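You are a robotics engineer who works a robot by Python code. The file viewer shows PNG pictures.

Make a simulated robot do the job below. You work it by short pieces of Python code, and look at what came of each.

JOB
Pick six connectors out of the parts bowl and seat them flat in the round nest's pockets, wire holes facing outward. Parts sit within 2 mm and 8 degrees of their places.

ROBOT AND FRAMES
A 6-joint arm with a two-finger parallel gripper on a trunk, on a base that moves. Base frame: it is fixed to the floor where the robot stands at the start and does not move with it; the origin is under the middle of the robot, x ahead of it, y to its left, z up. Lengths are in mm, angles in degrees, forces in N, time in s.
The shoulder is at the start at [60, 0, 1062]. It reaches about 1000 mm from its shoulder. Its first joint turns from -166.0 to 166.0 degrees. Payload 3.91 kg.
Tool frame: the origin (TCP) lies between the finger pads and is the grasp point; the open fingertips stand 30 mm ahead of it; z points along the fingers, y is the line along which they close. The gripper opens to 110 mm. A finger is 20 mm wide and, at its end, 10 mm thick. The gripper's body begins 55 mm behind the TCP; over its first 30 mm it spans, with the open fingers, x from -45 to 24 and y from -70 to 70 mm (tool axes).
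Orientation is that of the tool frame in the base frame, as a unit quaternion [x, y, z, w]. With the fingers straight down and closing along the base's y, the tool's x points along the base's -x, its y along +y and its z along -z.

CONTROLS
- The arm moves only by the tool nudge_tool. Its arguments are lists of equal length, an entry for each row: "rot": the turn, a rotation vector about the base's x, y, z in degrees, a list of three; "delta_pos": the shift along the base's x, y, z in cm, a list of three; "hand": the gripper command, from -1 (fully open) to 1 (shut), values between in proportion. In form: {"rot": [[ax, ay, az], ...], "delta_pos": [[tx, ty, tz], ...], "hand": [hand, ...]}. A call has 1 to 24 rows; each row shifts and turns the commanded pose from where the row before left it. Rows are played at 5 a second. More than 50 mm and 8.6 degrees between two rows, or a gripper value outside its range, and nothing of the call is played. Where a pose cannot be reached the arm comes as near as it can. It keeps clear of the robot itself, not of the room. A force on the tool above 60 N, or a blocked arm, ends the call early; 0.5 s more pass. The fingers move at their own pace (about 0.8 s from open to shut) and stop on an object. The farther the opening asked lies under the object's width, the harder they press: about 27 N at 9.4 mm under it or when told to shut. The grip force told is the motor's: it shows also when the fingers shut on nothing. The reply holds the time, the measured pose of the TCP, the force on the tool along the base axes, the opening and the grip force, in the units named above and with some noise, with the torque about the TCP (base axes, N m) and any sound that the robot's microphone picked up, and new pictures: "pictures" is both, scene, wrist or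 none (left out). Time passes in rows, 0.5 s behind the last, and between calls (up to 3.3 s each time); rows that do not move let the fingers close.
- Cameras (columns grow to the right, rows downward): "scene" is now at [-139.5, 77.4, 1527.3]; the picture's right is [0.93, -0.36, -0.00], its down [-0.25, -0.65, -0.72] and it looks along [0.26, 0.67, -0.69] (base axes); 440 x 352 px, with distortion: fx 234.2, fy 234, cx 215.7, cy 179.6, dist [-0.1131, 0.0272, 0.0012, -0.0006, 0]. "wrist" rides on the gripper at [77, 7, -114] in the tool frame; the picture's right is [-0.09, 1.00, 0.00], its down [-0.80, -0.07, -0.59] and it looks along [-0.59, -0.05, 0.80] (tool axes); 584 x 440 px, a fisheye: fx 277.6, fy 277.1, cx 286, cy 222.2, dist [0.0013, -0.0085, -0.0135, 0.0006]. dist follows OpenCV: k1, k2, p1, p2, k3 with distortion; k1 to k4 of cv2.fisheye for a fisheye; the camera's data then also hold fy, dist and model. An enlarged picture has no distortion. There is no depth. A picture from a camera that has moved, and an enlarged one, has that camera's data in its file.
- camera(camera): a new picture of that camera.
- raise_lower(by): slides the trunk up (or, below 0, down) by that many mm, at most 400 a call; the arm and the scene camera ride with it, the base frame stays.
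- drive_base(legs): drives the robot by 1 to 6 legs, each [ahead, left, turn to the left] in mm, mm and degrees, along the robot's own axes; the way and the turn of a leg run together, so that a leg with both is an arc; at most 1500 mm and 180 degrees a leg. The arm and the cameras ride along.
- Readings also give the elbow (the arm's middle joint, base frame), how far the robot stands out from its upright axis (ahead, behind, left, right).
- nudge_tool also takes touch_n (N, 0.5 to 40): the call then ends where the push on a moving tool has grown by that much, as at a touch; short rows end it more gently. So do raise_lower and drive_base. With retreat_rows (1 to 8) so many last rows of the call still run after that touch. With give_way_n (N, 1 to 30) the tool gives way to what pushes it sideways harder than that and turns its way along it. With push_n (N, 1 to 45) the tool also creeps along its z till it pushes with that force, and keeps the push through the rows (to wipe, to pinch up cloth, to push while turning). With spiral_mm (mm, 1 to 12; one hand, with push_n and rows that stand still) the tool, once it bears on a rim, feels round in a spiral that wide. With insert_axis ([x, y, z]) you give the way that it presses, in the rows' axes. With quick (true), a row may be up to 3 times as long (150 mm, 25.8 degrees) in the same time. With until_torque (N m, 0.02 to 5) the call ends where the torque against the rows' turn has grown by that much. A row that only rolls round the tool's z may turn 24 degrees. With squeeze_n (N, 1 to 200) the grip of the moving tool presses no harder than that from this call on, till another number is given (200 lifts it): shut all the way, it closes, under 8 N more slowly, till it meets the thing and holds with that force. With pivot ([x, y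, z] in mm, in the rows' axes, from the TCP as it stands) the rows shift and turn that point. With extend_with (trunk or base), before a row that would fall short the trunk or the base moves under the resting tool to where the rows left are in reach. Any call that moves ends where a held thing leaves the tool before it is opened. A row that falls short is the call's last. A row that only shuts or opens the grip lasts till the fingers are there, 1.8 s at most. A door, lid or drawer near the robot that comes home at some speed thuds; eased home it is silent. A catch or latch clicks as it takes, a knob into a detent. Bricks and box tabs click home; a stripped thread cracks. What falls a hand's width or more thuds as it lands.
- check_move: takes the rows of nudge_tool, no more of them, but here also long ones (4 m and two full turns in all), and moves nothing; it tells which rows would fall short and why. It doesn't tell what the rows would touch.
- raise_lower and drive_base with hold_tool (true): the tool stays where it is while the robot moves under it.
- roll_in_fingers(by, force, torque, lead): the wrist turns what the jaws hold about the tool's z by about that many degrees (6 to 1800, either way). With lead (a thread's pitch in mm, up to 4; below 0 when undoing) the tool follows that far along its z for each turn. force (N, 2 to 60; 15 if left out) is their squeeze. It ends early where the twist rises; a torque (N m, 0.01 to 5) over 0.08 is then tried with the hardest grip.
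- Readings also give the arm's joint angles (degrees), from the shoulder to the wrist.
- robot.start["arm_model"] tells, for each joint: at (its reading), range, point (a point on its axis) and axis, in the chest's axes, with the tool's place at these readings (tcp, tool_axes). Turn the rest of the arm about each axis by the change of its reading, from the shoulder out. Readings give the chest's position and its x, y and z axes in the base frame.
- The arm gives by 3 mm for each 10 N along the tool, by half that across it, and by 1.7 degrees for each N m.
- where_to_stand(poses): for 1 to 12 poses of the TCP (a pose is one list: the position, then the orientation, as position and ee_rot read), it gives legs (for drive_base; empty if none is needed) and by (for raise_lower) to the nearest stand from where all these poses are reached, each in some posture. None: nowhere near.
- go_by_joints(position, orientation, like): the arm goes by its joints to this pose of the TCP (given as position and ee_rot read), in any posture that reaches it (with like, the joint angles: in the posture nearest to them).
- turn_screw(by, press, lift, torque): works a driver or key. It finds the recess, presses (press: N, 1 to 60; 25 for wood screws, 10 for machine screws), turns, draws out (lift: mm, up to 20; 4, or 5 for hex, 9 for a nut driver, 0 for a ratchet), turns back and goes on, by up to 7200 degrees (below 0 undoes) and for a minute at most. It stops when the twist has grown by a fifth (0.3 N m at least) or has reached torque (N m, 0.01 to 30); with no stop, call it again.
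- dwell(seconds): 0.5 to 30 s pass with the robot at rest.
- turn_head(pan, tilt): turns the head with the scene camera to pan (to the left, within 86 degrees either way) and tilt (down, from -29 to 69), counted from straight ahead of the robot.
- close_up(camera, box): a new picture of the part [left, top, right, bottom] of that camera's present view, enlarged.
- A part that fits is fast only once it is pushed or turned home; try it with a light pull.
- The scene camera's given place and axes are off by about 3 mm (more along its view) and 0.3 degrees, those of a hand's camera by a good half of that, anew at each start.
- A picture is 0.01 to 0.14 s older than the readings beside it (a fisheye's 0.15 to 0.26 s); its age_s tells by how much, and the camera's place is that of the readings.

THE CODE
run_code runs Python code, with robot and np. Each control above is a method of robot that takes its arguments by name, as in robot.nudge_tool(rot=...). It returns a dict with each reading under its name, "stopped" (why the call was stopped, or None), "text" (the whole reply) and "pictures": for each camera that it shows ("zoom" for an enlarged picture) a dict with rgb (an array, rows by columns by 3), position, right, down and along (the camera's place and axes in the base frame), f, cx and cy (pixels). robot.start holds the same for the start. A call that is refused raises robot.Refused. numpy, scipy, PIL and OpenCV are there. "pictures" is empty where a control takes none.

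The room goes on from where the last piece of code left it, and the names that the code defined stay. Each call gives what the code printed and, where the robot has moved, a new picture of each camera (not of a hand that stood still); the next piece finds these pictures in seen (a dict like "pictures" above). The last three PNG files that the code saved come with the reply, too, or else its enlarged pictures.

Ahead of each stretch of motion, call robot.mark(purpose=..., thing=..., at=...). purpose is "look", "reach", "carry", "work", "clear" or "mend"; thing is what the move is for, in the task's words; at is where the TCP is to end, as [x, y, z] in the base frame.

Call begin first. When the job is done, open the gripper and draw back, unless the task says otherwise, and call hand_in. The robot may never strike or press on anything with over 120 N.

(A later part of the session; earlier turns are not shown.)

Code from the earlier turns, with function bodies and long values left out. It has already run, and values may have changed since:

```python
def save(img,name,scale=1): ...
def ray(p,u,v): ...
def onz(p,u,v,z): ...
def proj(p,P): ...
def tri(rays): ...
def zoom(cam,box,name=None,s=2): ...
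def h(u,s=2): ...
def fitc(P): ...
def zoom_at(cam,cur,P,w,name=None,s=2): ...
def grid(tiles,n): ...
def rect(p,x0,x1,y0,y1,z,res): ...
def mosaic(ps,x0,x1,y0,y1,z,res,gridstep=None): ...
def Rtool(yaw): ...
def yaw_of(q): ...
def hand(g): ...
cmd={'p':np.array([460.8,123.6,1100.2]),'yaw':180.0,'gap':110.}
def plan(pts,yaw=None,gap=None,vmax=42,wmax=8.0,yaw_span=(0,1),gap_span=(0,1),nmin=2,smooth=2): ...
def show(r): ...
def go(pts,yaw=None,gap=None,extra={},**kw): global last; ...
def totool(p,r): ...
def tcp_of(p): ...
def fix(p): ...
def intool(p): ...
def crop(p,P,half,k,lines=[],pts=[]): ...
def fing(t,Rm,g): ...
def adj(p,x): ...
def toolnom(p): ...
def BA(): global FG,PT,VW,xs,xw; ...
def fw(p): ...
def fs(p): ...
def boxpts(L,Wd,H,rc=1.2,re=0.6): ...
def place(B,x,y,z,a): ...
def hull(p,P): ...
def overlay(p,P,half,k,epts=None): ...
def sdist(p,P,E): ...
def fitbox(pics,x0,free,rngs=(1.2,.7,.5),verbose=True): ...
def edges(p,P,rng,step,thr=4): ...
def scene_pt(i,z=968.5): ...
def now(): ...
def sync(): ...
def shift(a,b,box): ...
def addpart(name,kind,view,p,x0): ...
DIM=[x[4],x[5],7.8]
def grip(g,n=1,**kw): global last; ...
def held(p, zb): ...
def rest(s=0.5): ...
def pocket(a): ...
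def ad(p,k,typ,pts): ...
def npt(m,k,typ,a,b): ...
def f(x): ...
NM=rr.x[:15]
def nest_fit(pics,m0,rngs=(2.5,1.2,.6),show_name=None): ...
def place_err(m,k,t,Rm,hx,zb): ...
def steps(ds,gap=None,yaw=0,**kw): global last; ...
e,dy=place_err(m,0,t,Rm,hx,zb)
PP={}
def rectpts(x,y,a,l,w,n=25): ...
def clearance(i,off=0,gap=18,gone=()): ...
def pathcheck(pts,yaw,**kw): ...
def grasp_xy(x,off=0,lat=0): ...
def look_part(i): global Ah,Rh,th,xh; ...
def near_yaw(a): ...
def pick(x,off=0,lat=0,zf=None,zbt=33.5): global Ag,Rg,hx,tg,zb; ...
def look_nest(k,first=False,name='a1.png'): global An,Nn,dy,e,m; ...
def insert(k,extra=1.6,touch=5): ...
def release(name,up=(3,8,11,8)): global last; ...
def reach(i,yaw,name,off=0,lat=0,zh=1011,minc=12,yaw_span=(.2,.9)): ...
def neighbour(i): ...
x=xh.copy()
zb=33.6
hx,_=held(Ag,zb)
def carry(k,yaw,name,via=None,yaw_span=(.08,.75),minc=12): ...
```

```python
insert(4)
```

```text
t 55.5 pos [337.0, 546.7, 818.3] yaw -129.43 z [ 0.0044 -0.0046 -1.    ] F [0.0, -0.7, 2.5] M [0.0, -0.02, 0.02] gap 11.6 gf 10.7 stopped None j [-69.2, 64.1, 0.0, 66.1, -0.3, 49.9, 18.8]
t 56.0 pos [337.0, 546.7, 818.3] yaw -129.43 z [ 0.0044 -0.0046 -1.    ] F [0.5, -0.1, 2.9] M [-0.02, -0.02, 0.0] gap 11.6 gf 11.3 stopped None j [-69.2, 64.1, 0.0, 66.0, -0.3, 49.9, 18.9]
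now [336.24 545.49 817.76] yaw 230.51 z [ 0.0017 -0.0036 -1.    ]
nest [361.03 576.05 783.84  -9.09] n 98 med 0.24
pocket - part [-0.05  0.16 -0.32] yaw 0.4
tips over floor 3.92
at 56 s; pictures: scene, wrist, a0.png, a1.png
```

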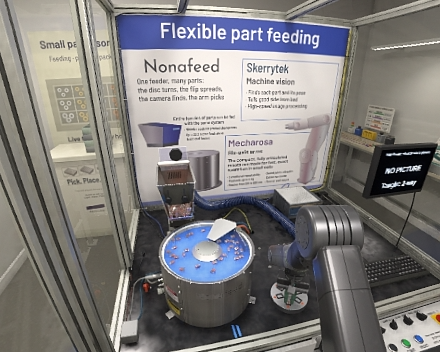

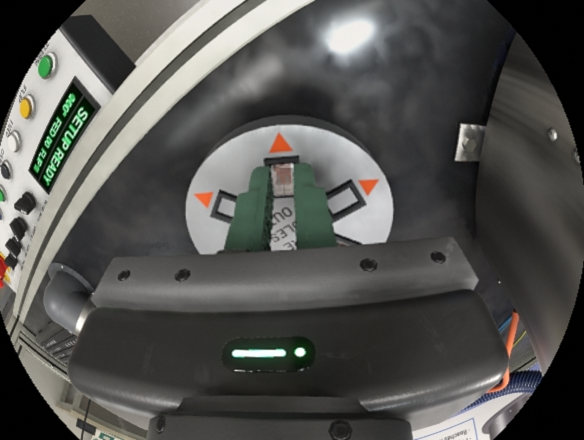

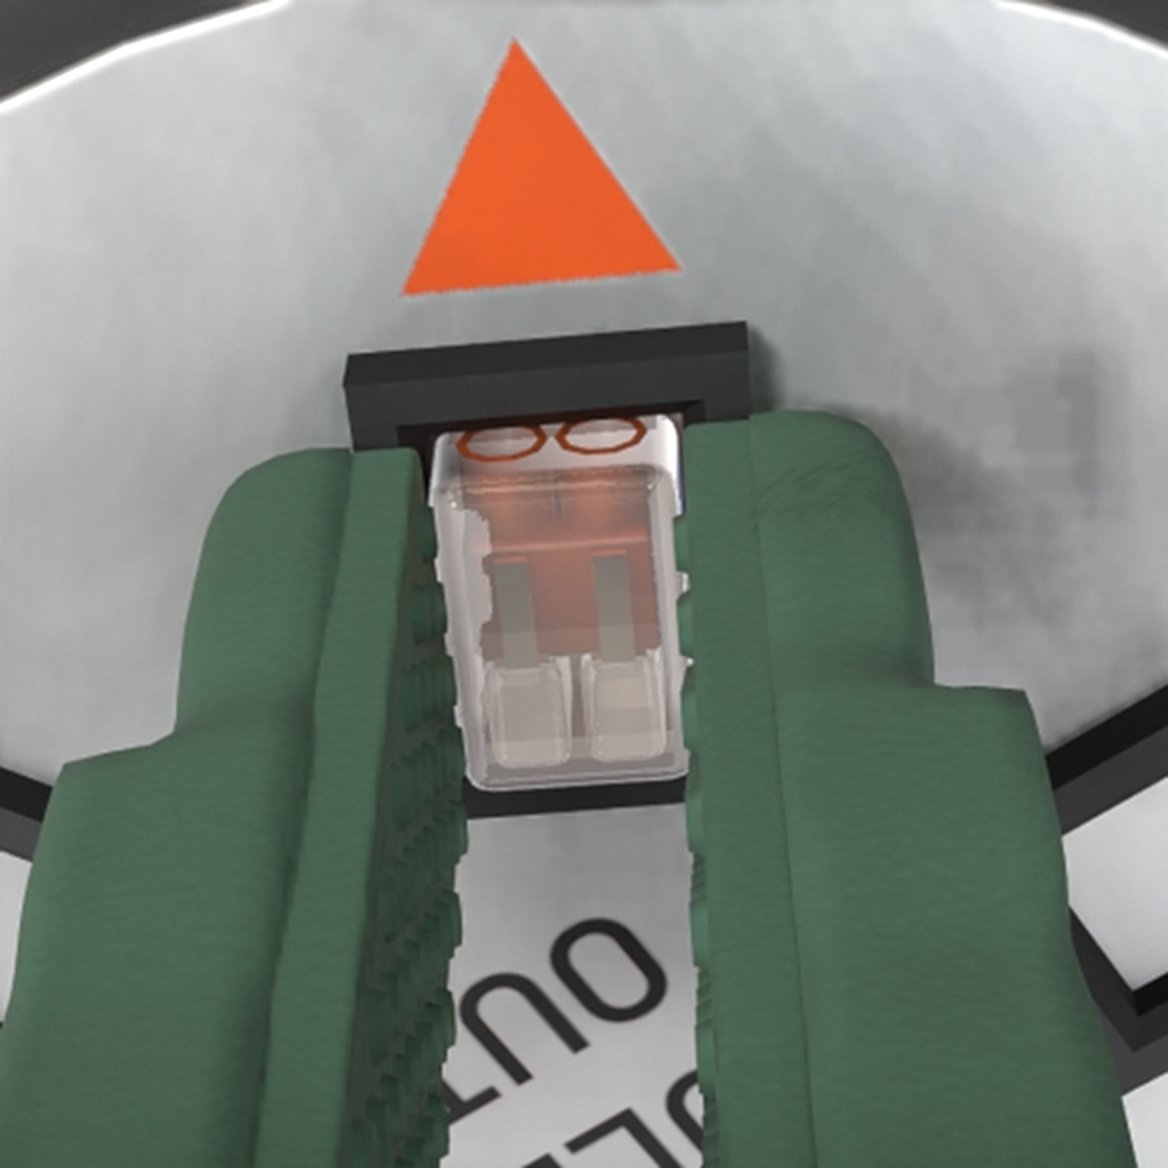

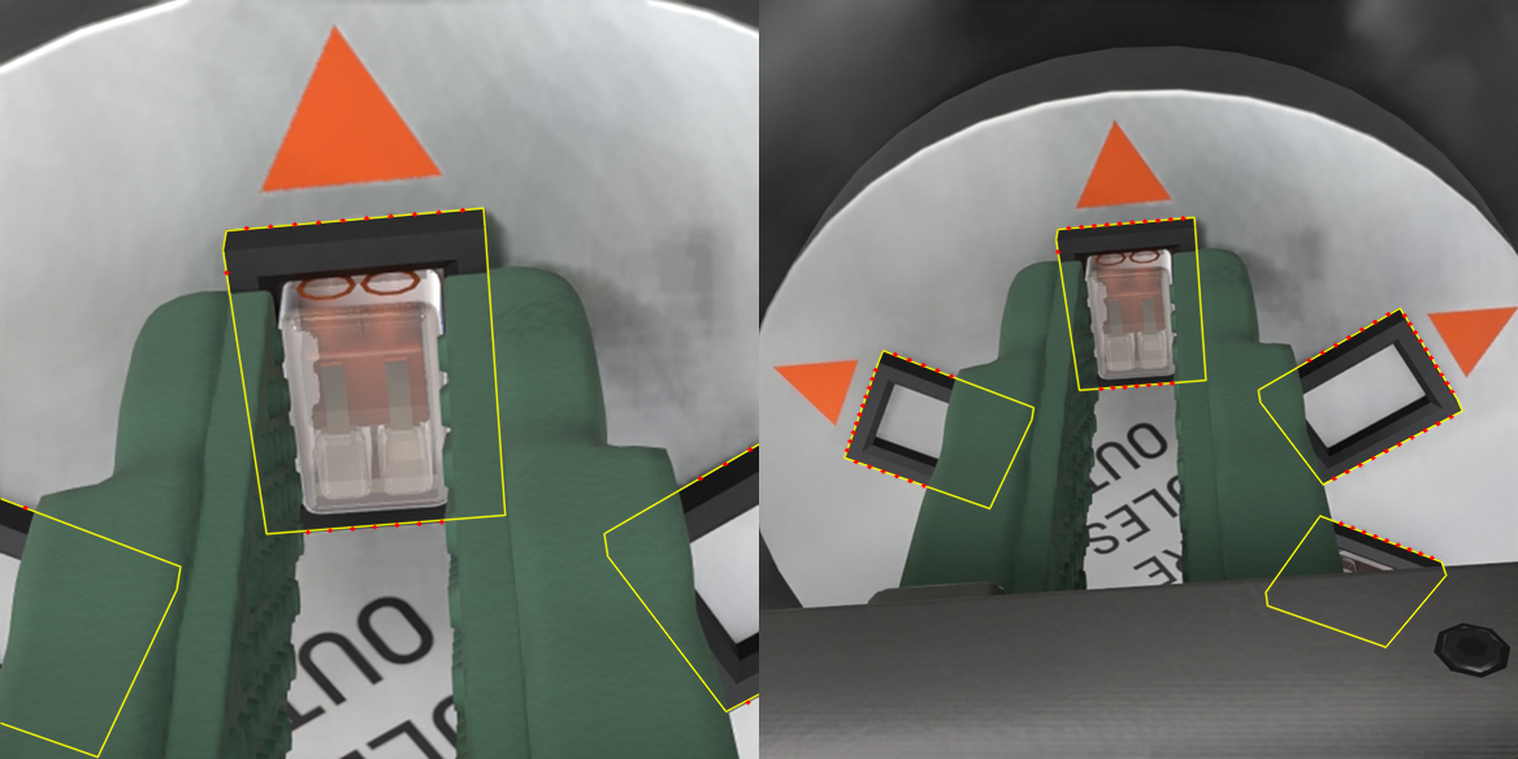

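```python
PP[10]=np.array([163.2,662.1,964.5,-8.8])
release('third')
reach(10,171.2,'fourth',-4,-0.6,zh=1012)
```

```text
t 58.7 pos [336.4, 546.6, 844.8] yaw -129.43 z [-0.0046 -0.0044 -1.    ] F [1.3, -0.2, -0.3] M [0.04, 0.0, 0.0] gap 17.9 gf 0.0 stopped None j [-69.2, 61.3, 0.0, 66.2, 0.3, 52.6, 18.4]
rows 16 step 37.7 7.6 rim clearance [72, 72, 72, 73, 74, 74, 85, 100, 82, 58, 45, 41, 42, 36, 25, 23, 23] every row is in reach
t 62.8 pos [158.7, 664.7, 1010.6] yaw 171.51 z [ 0.0058 -0.0024 -1.    ] F [-1.0, 0.8, -0.8] M [0.0, 0.01, 0.0] gap 17.9 gf 0.1 stopped None j [-87.1, 55.5, 0.0, 47.5, -0.2, 77.0, 95.6]
t 63.3 pos [158.7, 664.8, 1010.6] yaw 171.51 z [ 0.0058 -0.0024 -1.    ] F [0.6, 1.0, -0.1] M [0.03, 0.01, -0.04] gap 17.9 gf 0.0 stopped None j [-87.1, 55.5, 0.0, 47.5, -0.2, 77.0, 95.6]
now [ 159.41  664.69 1012.39] yaw 171.52 z [ 0.0035 -0.003  -0.9999]
[164.59 662.45 964.5   -9.09  17.91  12.43   7.8 ] n 33 med 0.26
[164.54 662.46 964.6   -9.14  17.91  12.43   7.8 ] n 33 med 0.21
part - tcp [  5.13  -2.22 -47.79]
at 63 s; pictures: scene, wrist, a2.png, a0.png, a1.png
```

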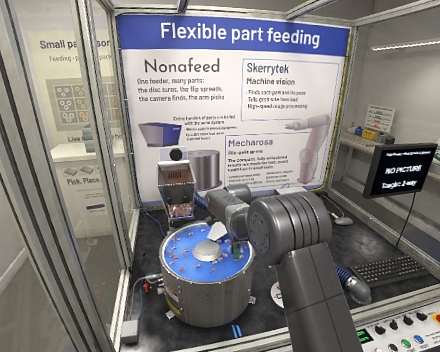

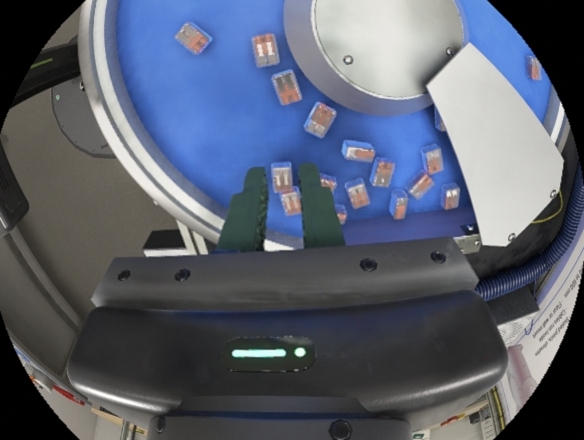

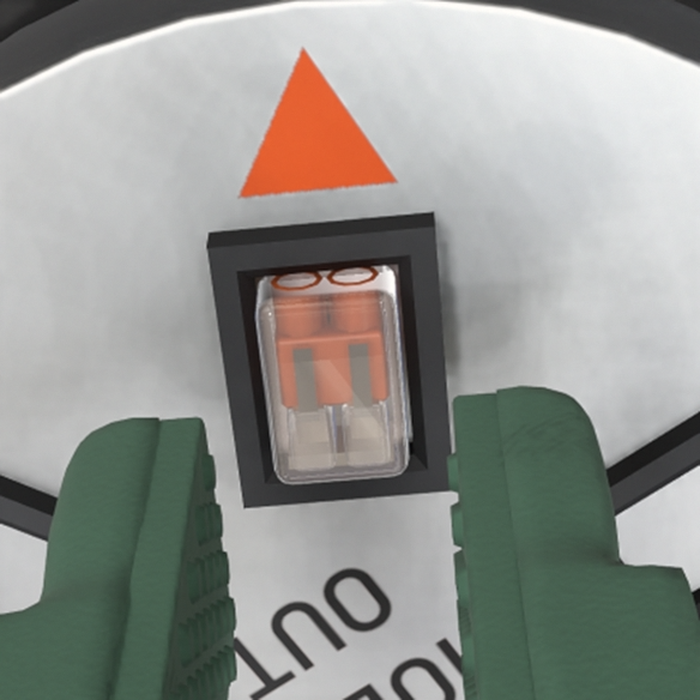

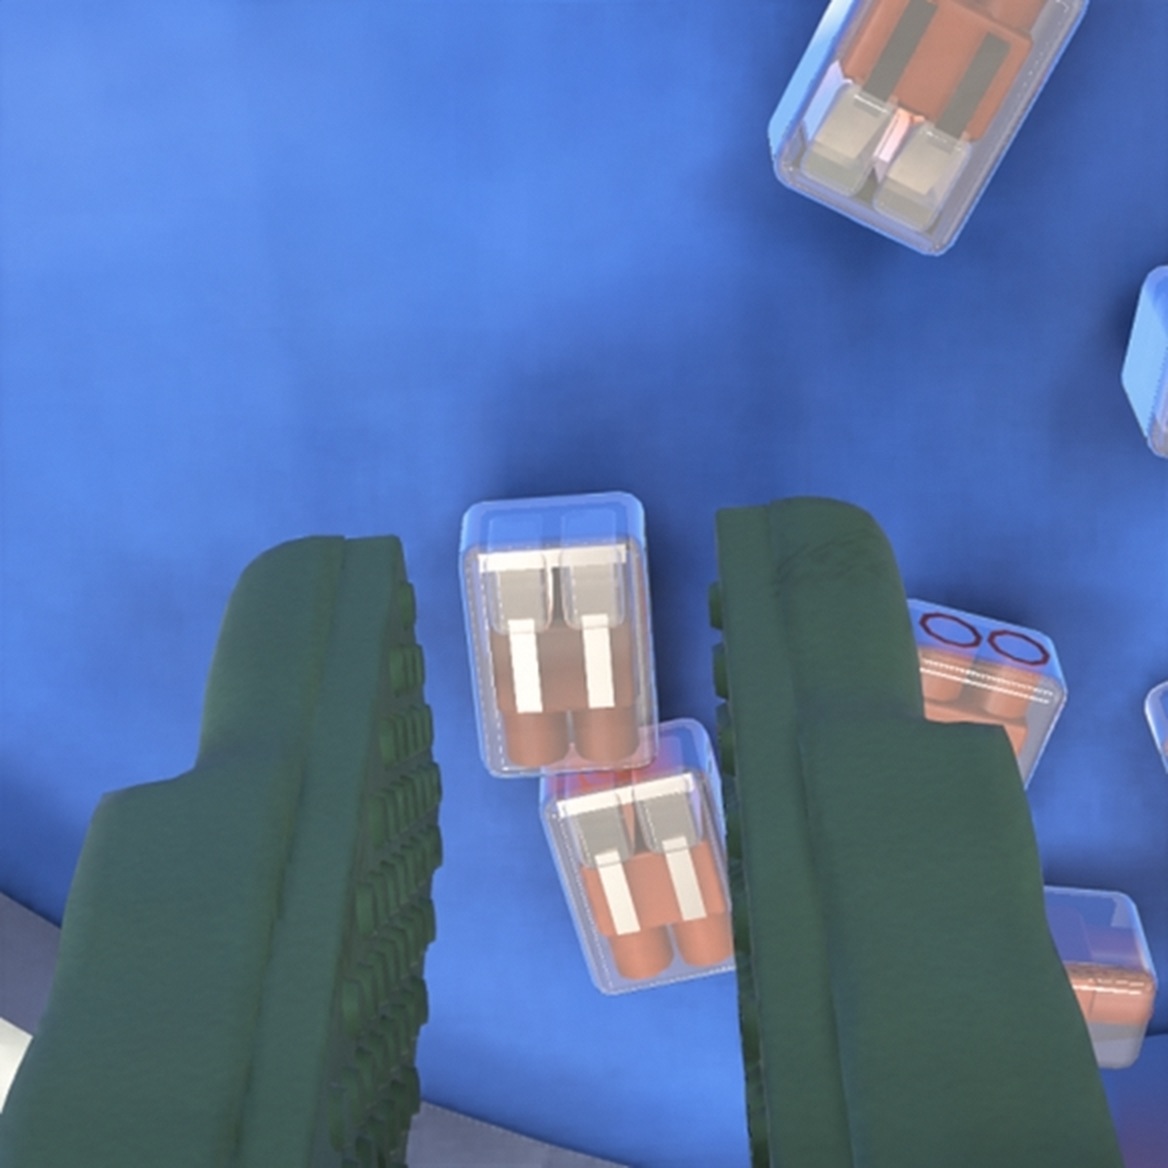

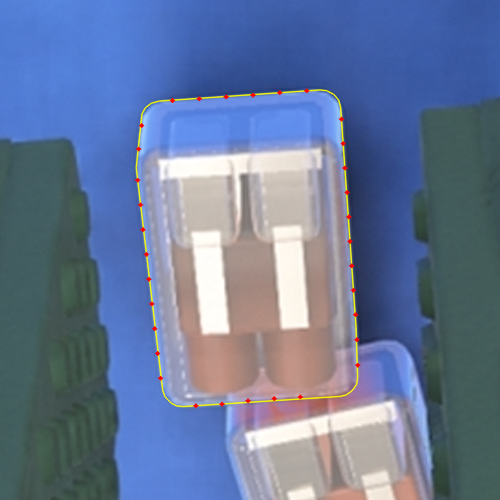

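```python
def blend():
    zf=.5*xh[2]+.5*(th[2]-(log_last_z-964.0))
    x,_=fitbox([fw(Ah)],[xh[0],xh[1],zf,xh[3]]+DIM,[0,1,3],rngs=(1.5,1,.7));return x
log_last_z=1010.6
x=blend()
def held(p,zb,x0=0):
    q=fw(toolnom(p));F=np.diag([1,-1,-1.])
    for k in ['position','right','down','along']: q[k]=F@q[k]
    return fitbox([q],[x0,0,-zb,0]+DIM,[0],rngs=(2.5,1.5,1,.7,.5))
def pick(x,off=0,lat=0,zbt=33.5):
    global Ag,hx,zb,tg,Rg
    g=grasp_xy(x,off,lat);zf=x[2]
    r=go([[*g,zf+zbt+8],[*g,zf+zbt]],near_yaw(x[3]),vmax=5,yaw_span=(0,.5),extra=dict(touch_n=4))
    if r['stopped']: return False
    r=grip(0,squeeze_n=12)
    p,tg,Rg=sync()
    Ag=zoom('wrist',[235,130,335,230],'a0.png',2)
    zb=r['position'][2]-964.0;print('zb by reading',zb,'by camera',tg[2]-zf)
    hx,ims=held(Ag,zb,(x[:2]-g)@Rg[:2,0]);save(ims[0],'a1.png');return True
PP[7]=np.array([131,693,964.5,142])
if pick(x,-4,-0.5): neighbour(6);neighbour(7)
```

```text
[164.27 662.54 965.2   -9.24  17.91  12.43   7.8 ] n 33 med 0.22
t 64.4 pos [162.0, 662.1, 997.6] yaw 170.82 z [-0.0022 -0.0018 -1.    ] F [-0.2, 0.2, 0.0] M [0.03, -0.03, 0.02] gap 17.9 gf 0.1 stopped None j [-86.8, 56.0, 0.0, 48.7, 0.0, 75.3, 96.1]
t 65.4 pos [161.9, 661.9, 997.7] yaw 170.82 z [-5.e-04 -6.e-03 -1.e+00] F [-0.2, -0.1, -0.2] M [-0.01, 0.01, -0.01] gap 11.8 gf 11.0 stopped None j [-86.9, 56.0, 0.0, 48.7, 0.0, 75.4, 96.1]
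now [160.33 662.23 997.93] yaw 170.69 z [-2.0e-04 -3.6e-03 -1.0e+00]
zb by reading 33.700000000000045 by camera 32.73431502418498
[ -2.55   0.   -33.7    0.    17.91  12.43   7.8 ] n 11 med 0.3
[108.27 678.6  964.27   5.86  17.91  12.43   7.8 ] n 35 med 0.13
zb by neighbour 33.66107681017388
[131.61 692.77 963.41 140.79  17.91  12.43   7.8 ] n 34 med 0.11
zb by neighbour 34.52247048895504
at 65 s; pictures: scene, wrist, a0.png, a1.png
```

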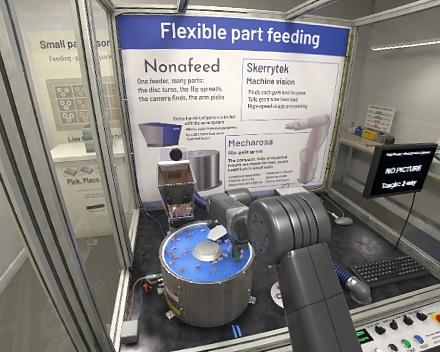

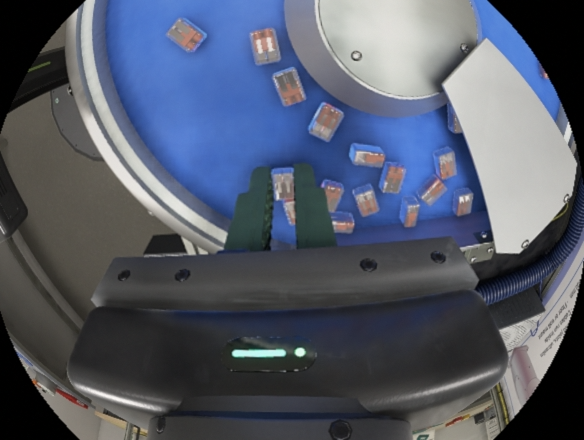

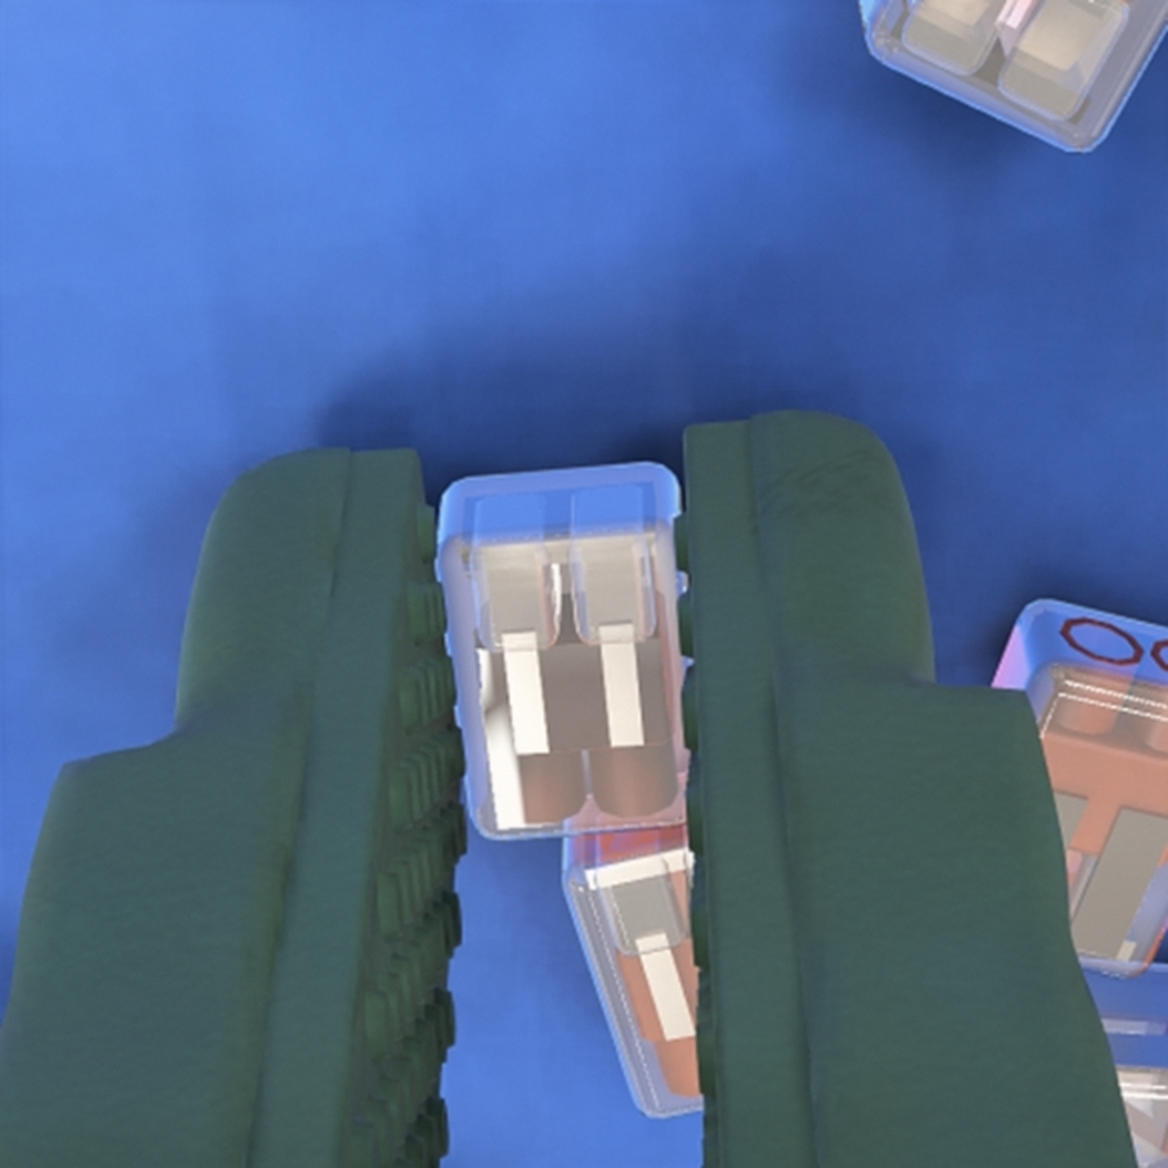

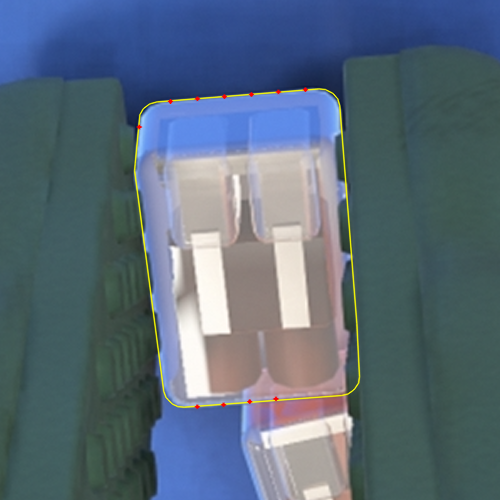

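```python
carry(5,110.9,'fourth')
```

```text
rows 18 step 37.0 7.1 rim clearance [22, 22, 22, 25, 37, 39, 42, 54, 77, 101, 122, 112, 101, 90, 87, 85, 85, 84, 84] every row is in reach
t 69.8 pos [374.6, 542.9, 826.9] yaw 111.10 z [-5.0e-04  2.8e-03 -1.0e+00] F [-0.8, 0.0, -0.3] M [0.03, 0.02, -0.02] gap 11.8 gf 11.2 stopped None j [-65.8, 64.4, 0.0, 63.1, 0.2, 52.3, 134.6]
t 70.3 pos [374.6, 542.9, 827.0] yaw 111.10 z [-5.0e-04  2.8e-03 -1.0e+00] F [-0.4, 0.3, -0.3] M [0.0, 0.03, 0.03] gap 11.8 gf 10.9 stopped None j [-65.8, 64.4, 0.0, 63.1, 0.2, 52.3, 134.6]
now [374.71 542.33 827.9 ] yaw 111.08 z [-0.0024  0.0018 -1.    ]
nest [362.94 577.63 785.06  -9.04] n 239 med 0.23
pocket - part [ 1.67  0.37 -9.14] yaw -0.12
at 70 s; pictures: scene, wrist, a0.png, a1.png
```

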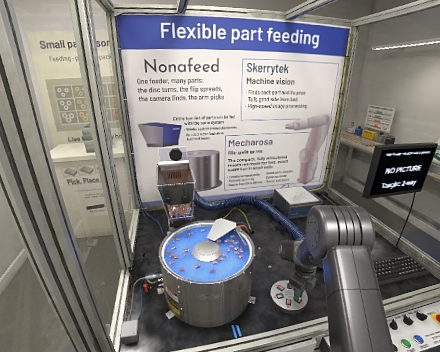

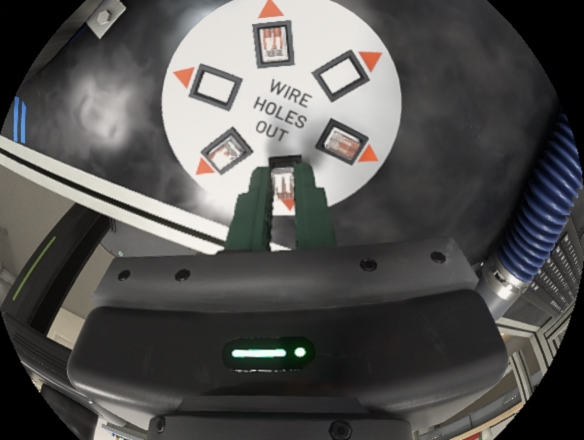

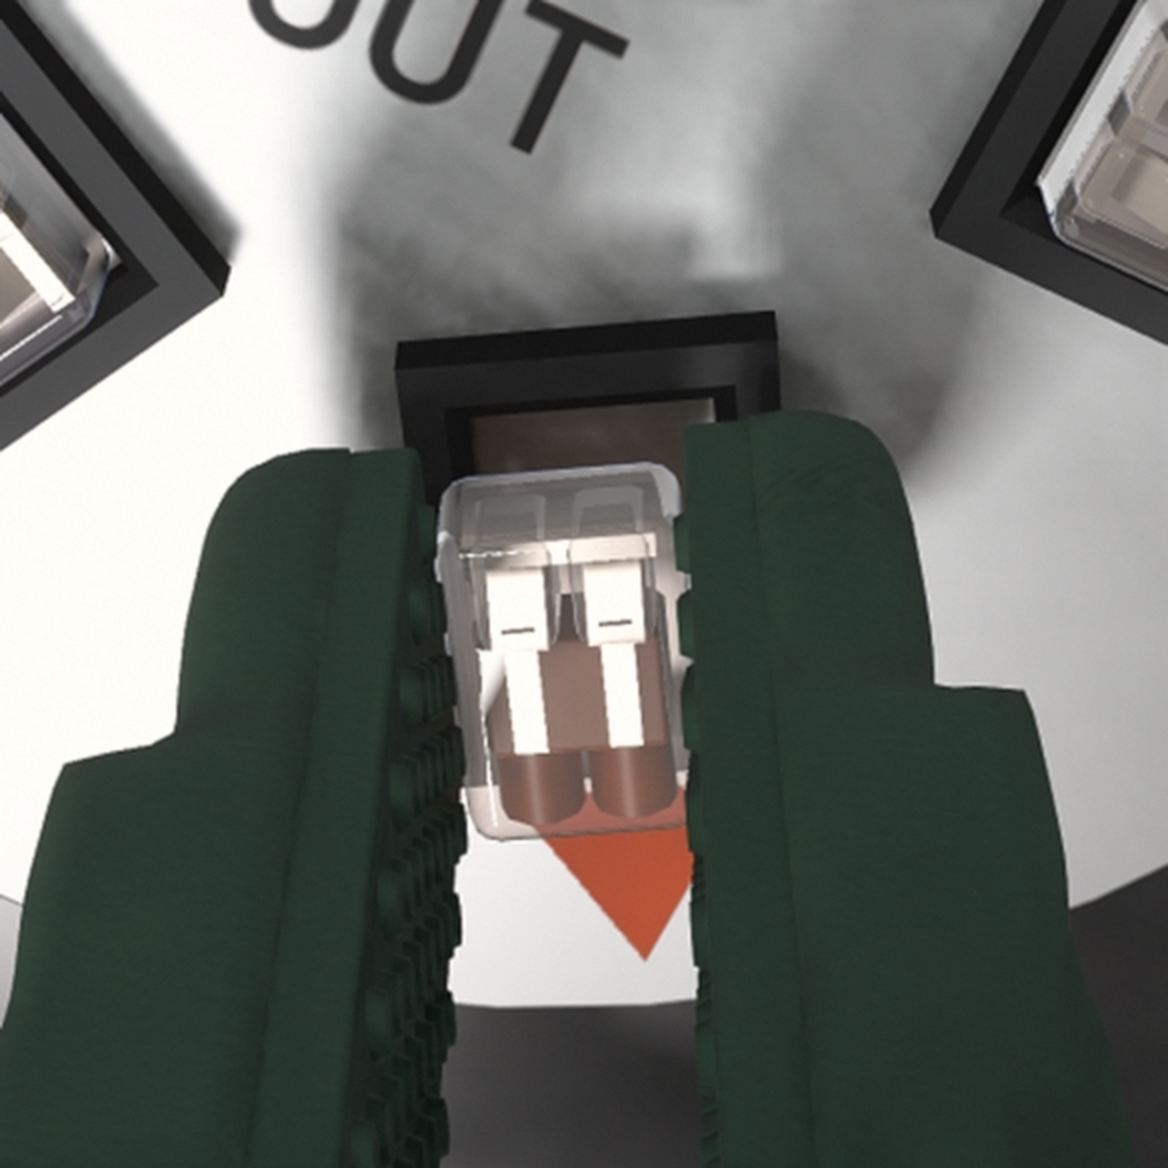

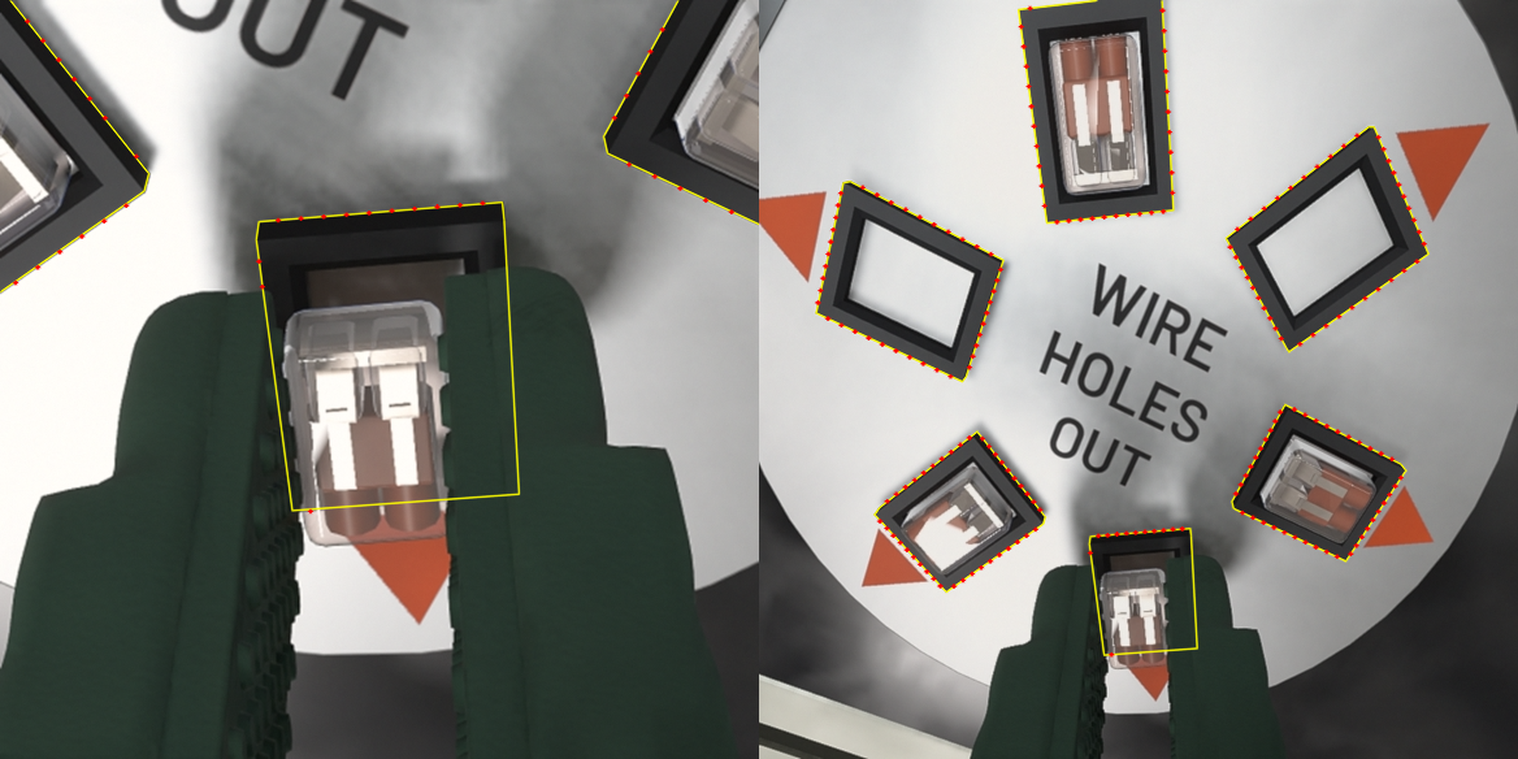

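```python
insert(5,extra=1.2)
```

```text
t 72.2 pos [375.7, 543.5, 820.4] yaw 111.09 z [-0.0016  0.0011 -1.    ] F [-0.2, 0.9, 0.8] M [0.0, -0.01, 0.0] gap 11.8 gf 10.4 stopped stopped in row 6: the force on the tool changed by as much as was asked; the commanded pose now lies on the row's line, as far along as the tool got j [-65.6, 65.2, 0.0, 62.6, 0.2, 52.1, 134.4]
t 72.7 pos [376.0, 544.0, 820.8] yaw 111.09 z [-0.0016  0.0011 -1.    ] F [0.0, -0.5, 1.3] M [-0.02, 0.01, 0.0] gap 11.8 gf 10.9 stopped None j [-65.6, 65.2, 0.0, 62.4, 0.2, 52.3, 134.4]
now [377.86 544.57 821.41] yaw 111.13 z [-0.0026  0.0029 -1.    ]
nest [363.9  578.85 784.57  -9.  ] n 236 med 0.24
pocket - part [-0.5  -0.68 -3.13] yaw -0.13
tips over floor 6.83
at 73 s; pictures: scene, wrist, a0.png, a1.png
```

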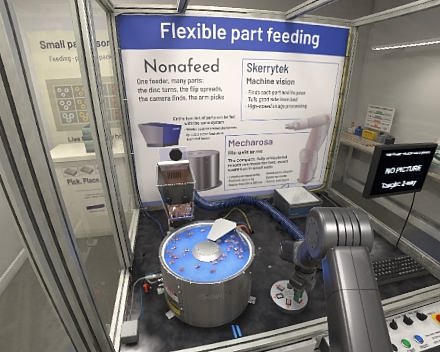

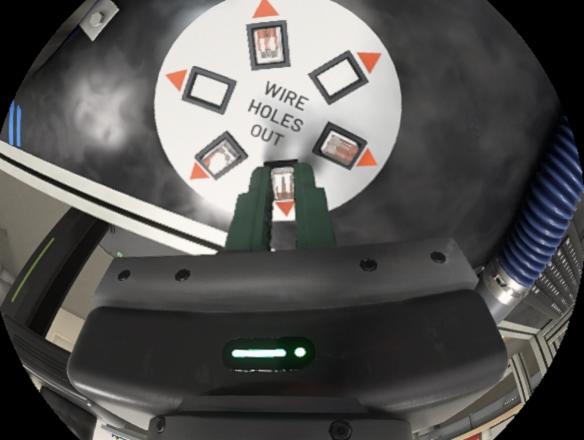

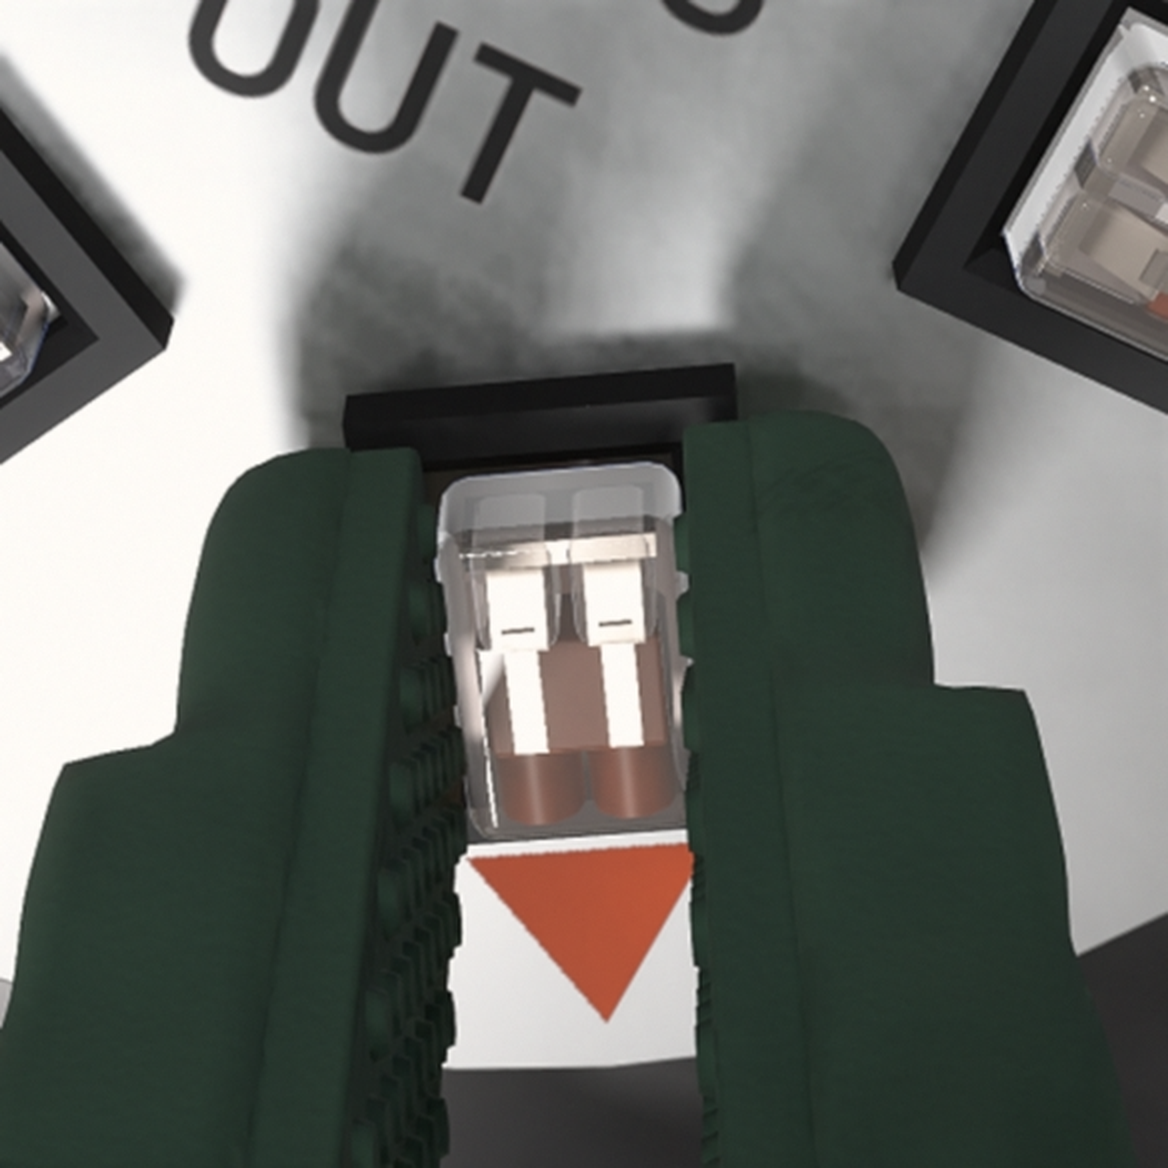

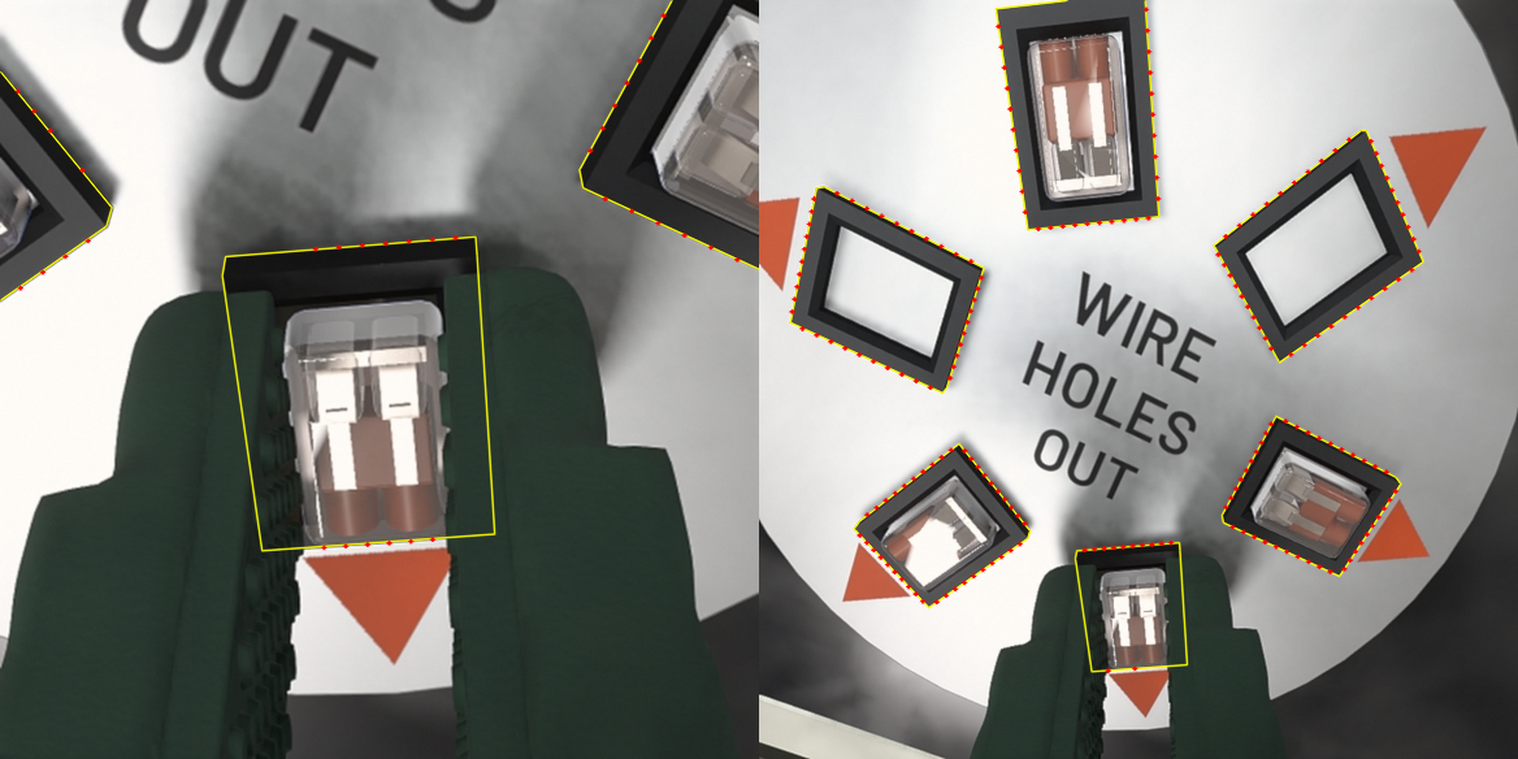

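```python
def finish(k,gain=.8):
    d=-e[2]-max(0,33.62-zb)+1.2
    steps([[e[0]*gain*.8,e[1]*gain*.8,0],[e[0]*gain*.2,e[1]*gain*.2,-d*.3],[0,0,-d*.35],[0,0,-d*.35]],touch_n=7)
    look_nest(k);print('tips over floor',round(-e[2]+zb-30,2))
finish(5)
```

```text
t 73.7 pos [376.2, 542.1, 818.9] yaw 111.09 z [-0.0016  0.0011 -1.    ] F [-2.1, -0.2, 4.4] M [-0.01, 0.1, -0.03] gap 11.8 gf 11.6 stopped None j [-65.6, 65.5, 0.0, 62.6, 0.3, 51.8, 134.3]
t 74.2 pos [376.3, 542.0, 818.9] yaw 111.19 z [-7.2e-03  1.0e-04 -1.0e+00] F [-2.5, -0.7, 3.5] M [-0.02, 0.08, -0.03] gap 11.8 gf 10.8 stopped None j [-65.5, 65.5, 0.0, 62.5, 0.4, 51.9, 134.3]
now [376.65 543.09 818.54] yaw 110.96 z [-0.0042  0.0045 -1.0001]
nest [362.78 578.39 784.75  -9.15] n 241 med 0.24
pocket - part [-0.45  0.25 -0.07] yaw -0.11
tips over floor 3.77
at 74 s; pictures: scene, wrist, a0.png, a1.png
```

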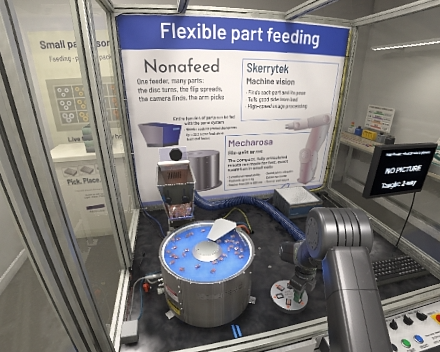

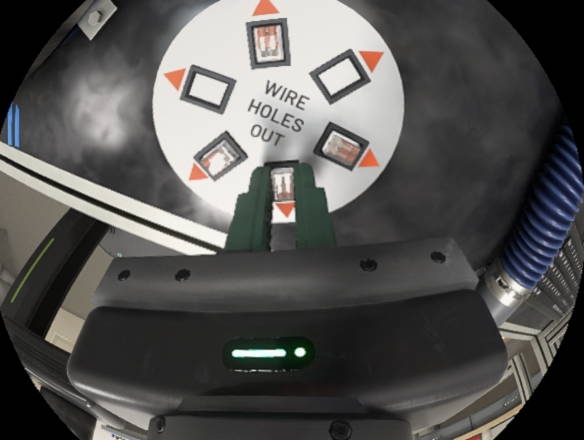

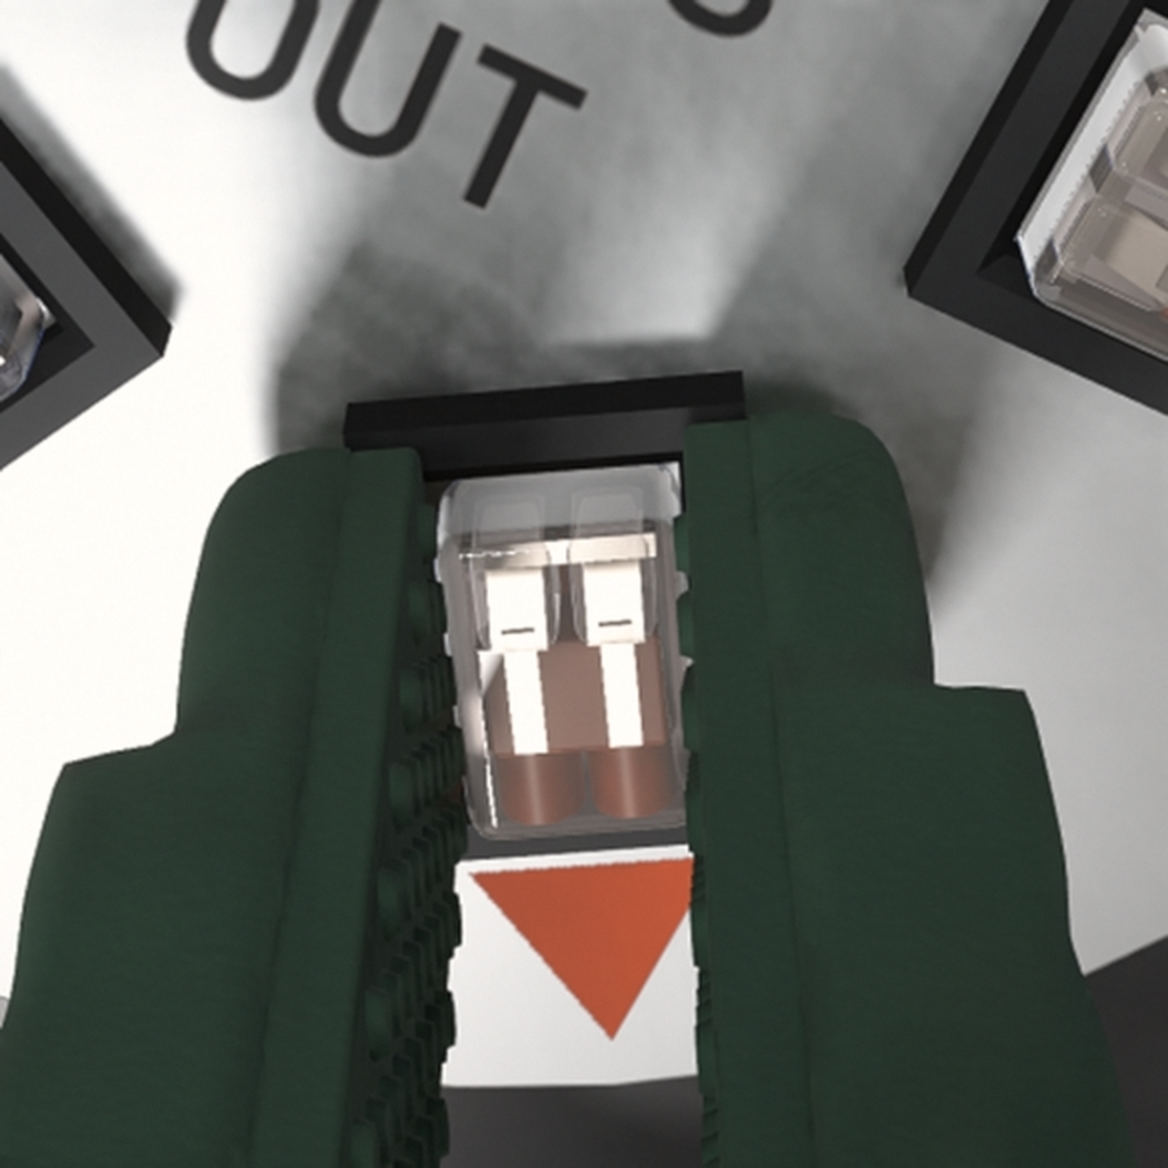

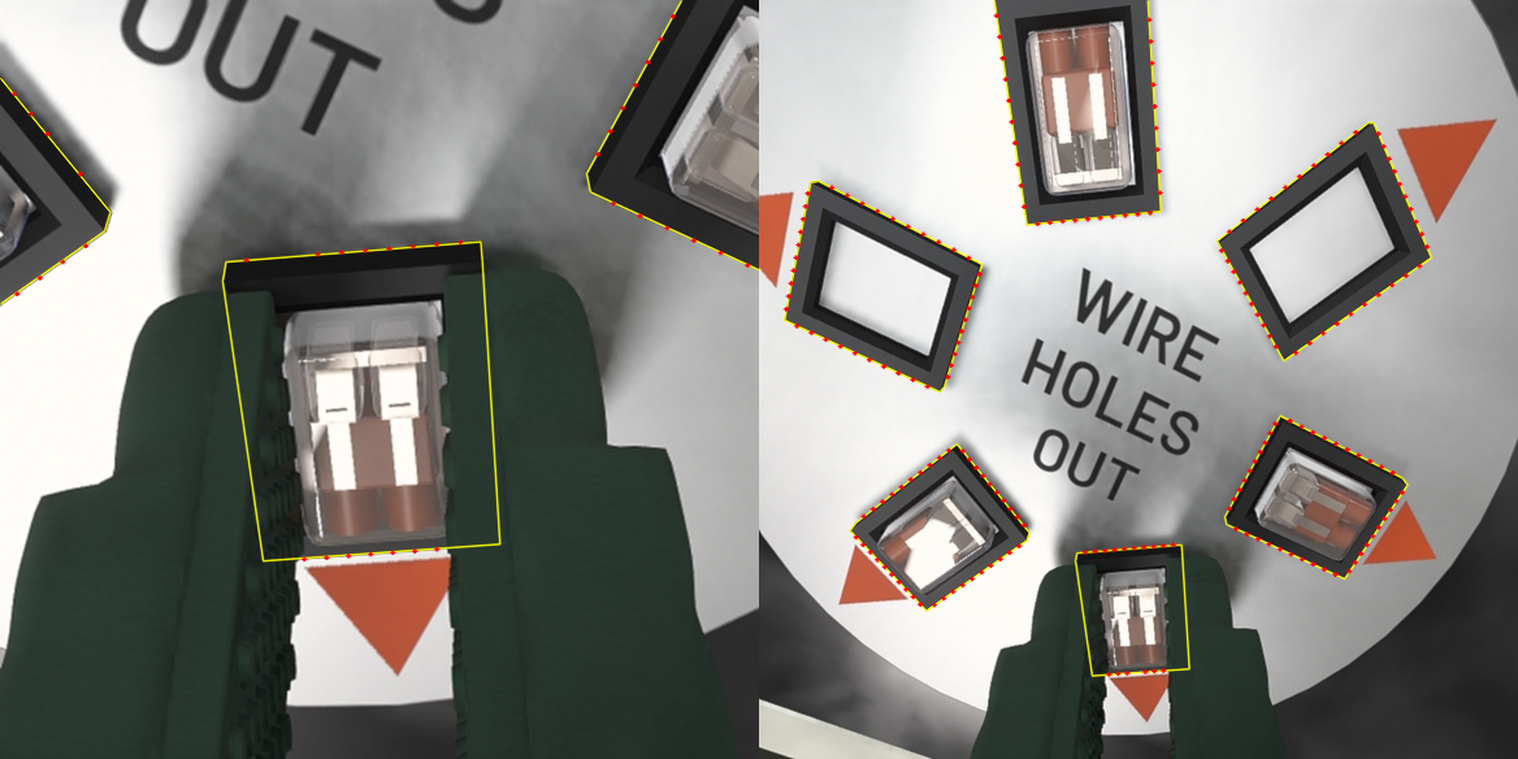

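```python
release('fourth')
PP[4][2]=964.5
def reach(i,yaw,name,off=0,lat=0,zh=1011,minc=12,yaw_span=(.2,.9)):
    global log_last_z
    g=grasp_xy(PP[i],off,lat);c=cmd['p']
    pts=[[c[0]+5,c[1],1010],[290,615,1066],[*g,1066],[*g,zh]]
    if pathcheck(pts,yaw,yaw_span=yaw_span)>minc:
        robot.mark(purpose='reach',thing=name+' connector in the parts bowl',at=[float(g[0]),float(g[1]),997])
        r=go(pts,yaw,yaw_span=yaw_span);log_last_z=r['position'][2];look_part(i)
reach(4,205,'fifth',3.5,0,zh=1024,minc=5,yaw_span=(.15,.92))
```

```text
t 76.5 pos [377.4, 541.4, 844.6] yaw 111.19 z [-0.0056 -0.001  -1.    ] F [-0.4, 0.5, 0.1] M [0.02, -0.03, 0.0] gap 17.9 gf 0.1 stopped None j [-65.5, 62.8, 0.0, 63.0, 0.3, 54.2, 134.3]
rows 23 step 40.8 7.6 rim clearance [85, 85, 86, 86, 87, 92, 104, 120, 130, 102, 72, 49, 42, 49, 62, 82, 92, 84, 67, 48, 34, 20, 12, 9] every row is in reach
t 82.1 pos [-53.4, 723.7, 1021.7] yaw -155.40 z [ 4.e-04 -2.e-03 -1.e+00] F [0.4, -0.4, -0.2] M [-0.03, -0.02, 0.0] gap 17.9 gf 0.0 stopped None j [-103.9, 65.1, 0.0, 26.3, 0.1, 88.6, 79.2]
t 82.6 pos [-52.9, 723.5, 1022.2] yaw -155.40 z [ 4.e-04 -2.e-03 -1.e+00] F [0.4, -0.3, -0.1] M [0.0, 0.03, -0.01] gap 17.9 gf 0.0 stopped None j [-103.8, 65.0, 0.0, 26.4, 0.1, 88.6, 79.2]
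now [ -53.03  724.14 1023.32] yaw 204.60 z [-0.0022 -0.0038 -1.    ]
[-55.75 722.92 964.5   25.94  17.91  12.43   7.8 ] n 33 med 0.22
[-55.68 722.95 964.34  25.96  17.91  12.43   7.8 ] n 33 med 0.17
part - tcp [ -2.65  -1.2  -58.98]
at 83 s; pictures: scene, wrist, a2.png, a0.png, a1.png
```

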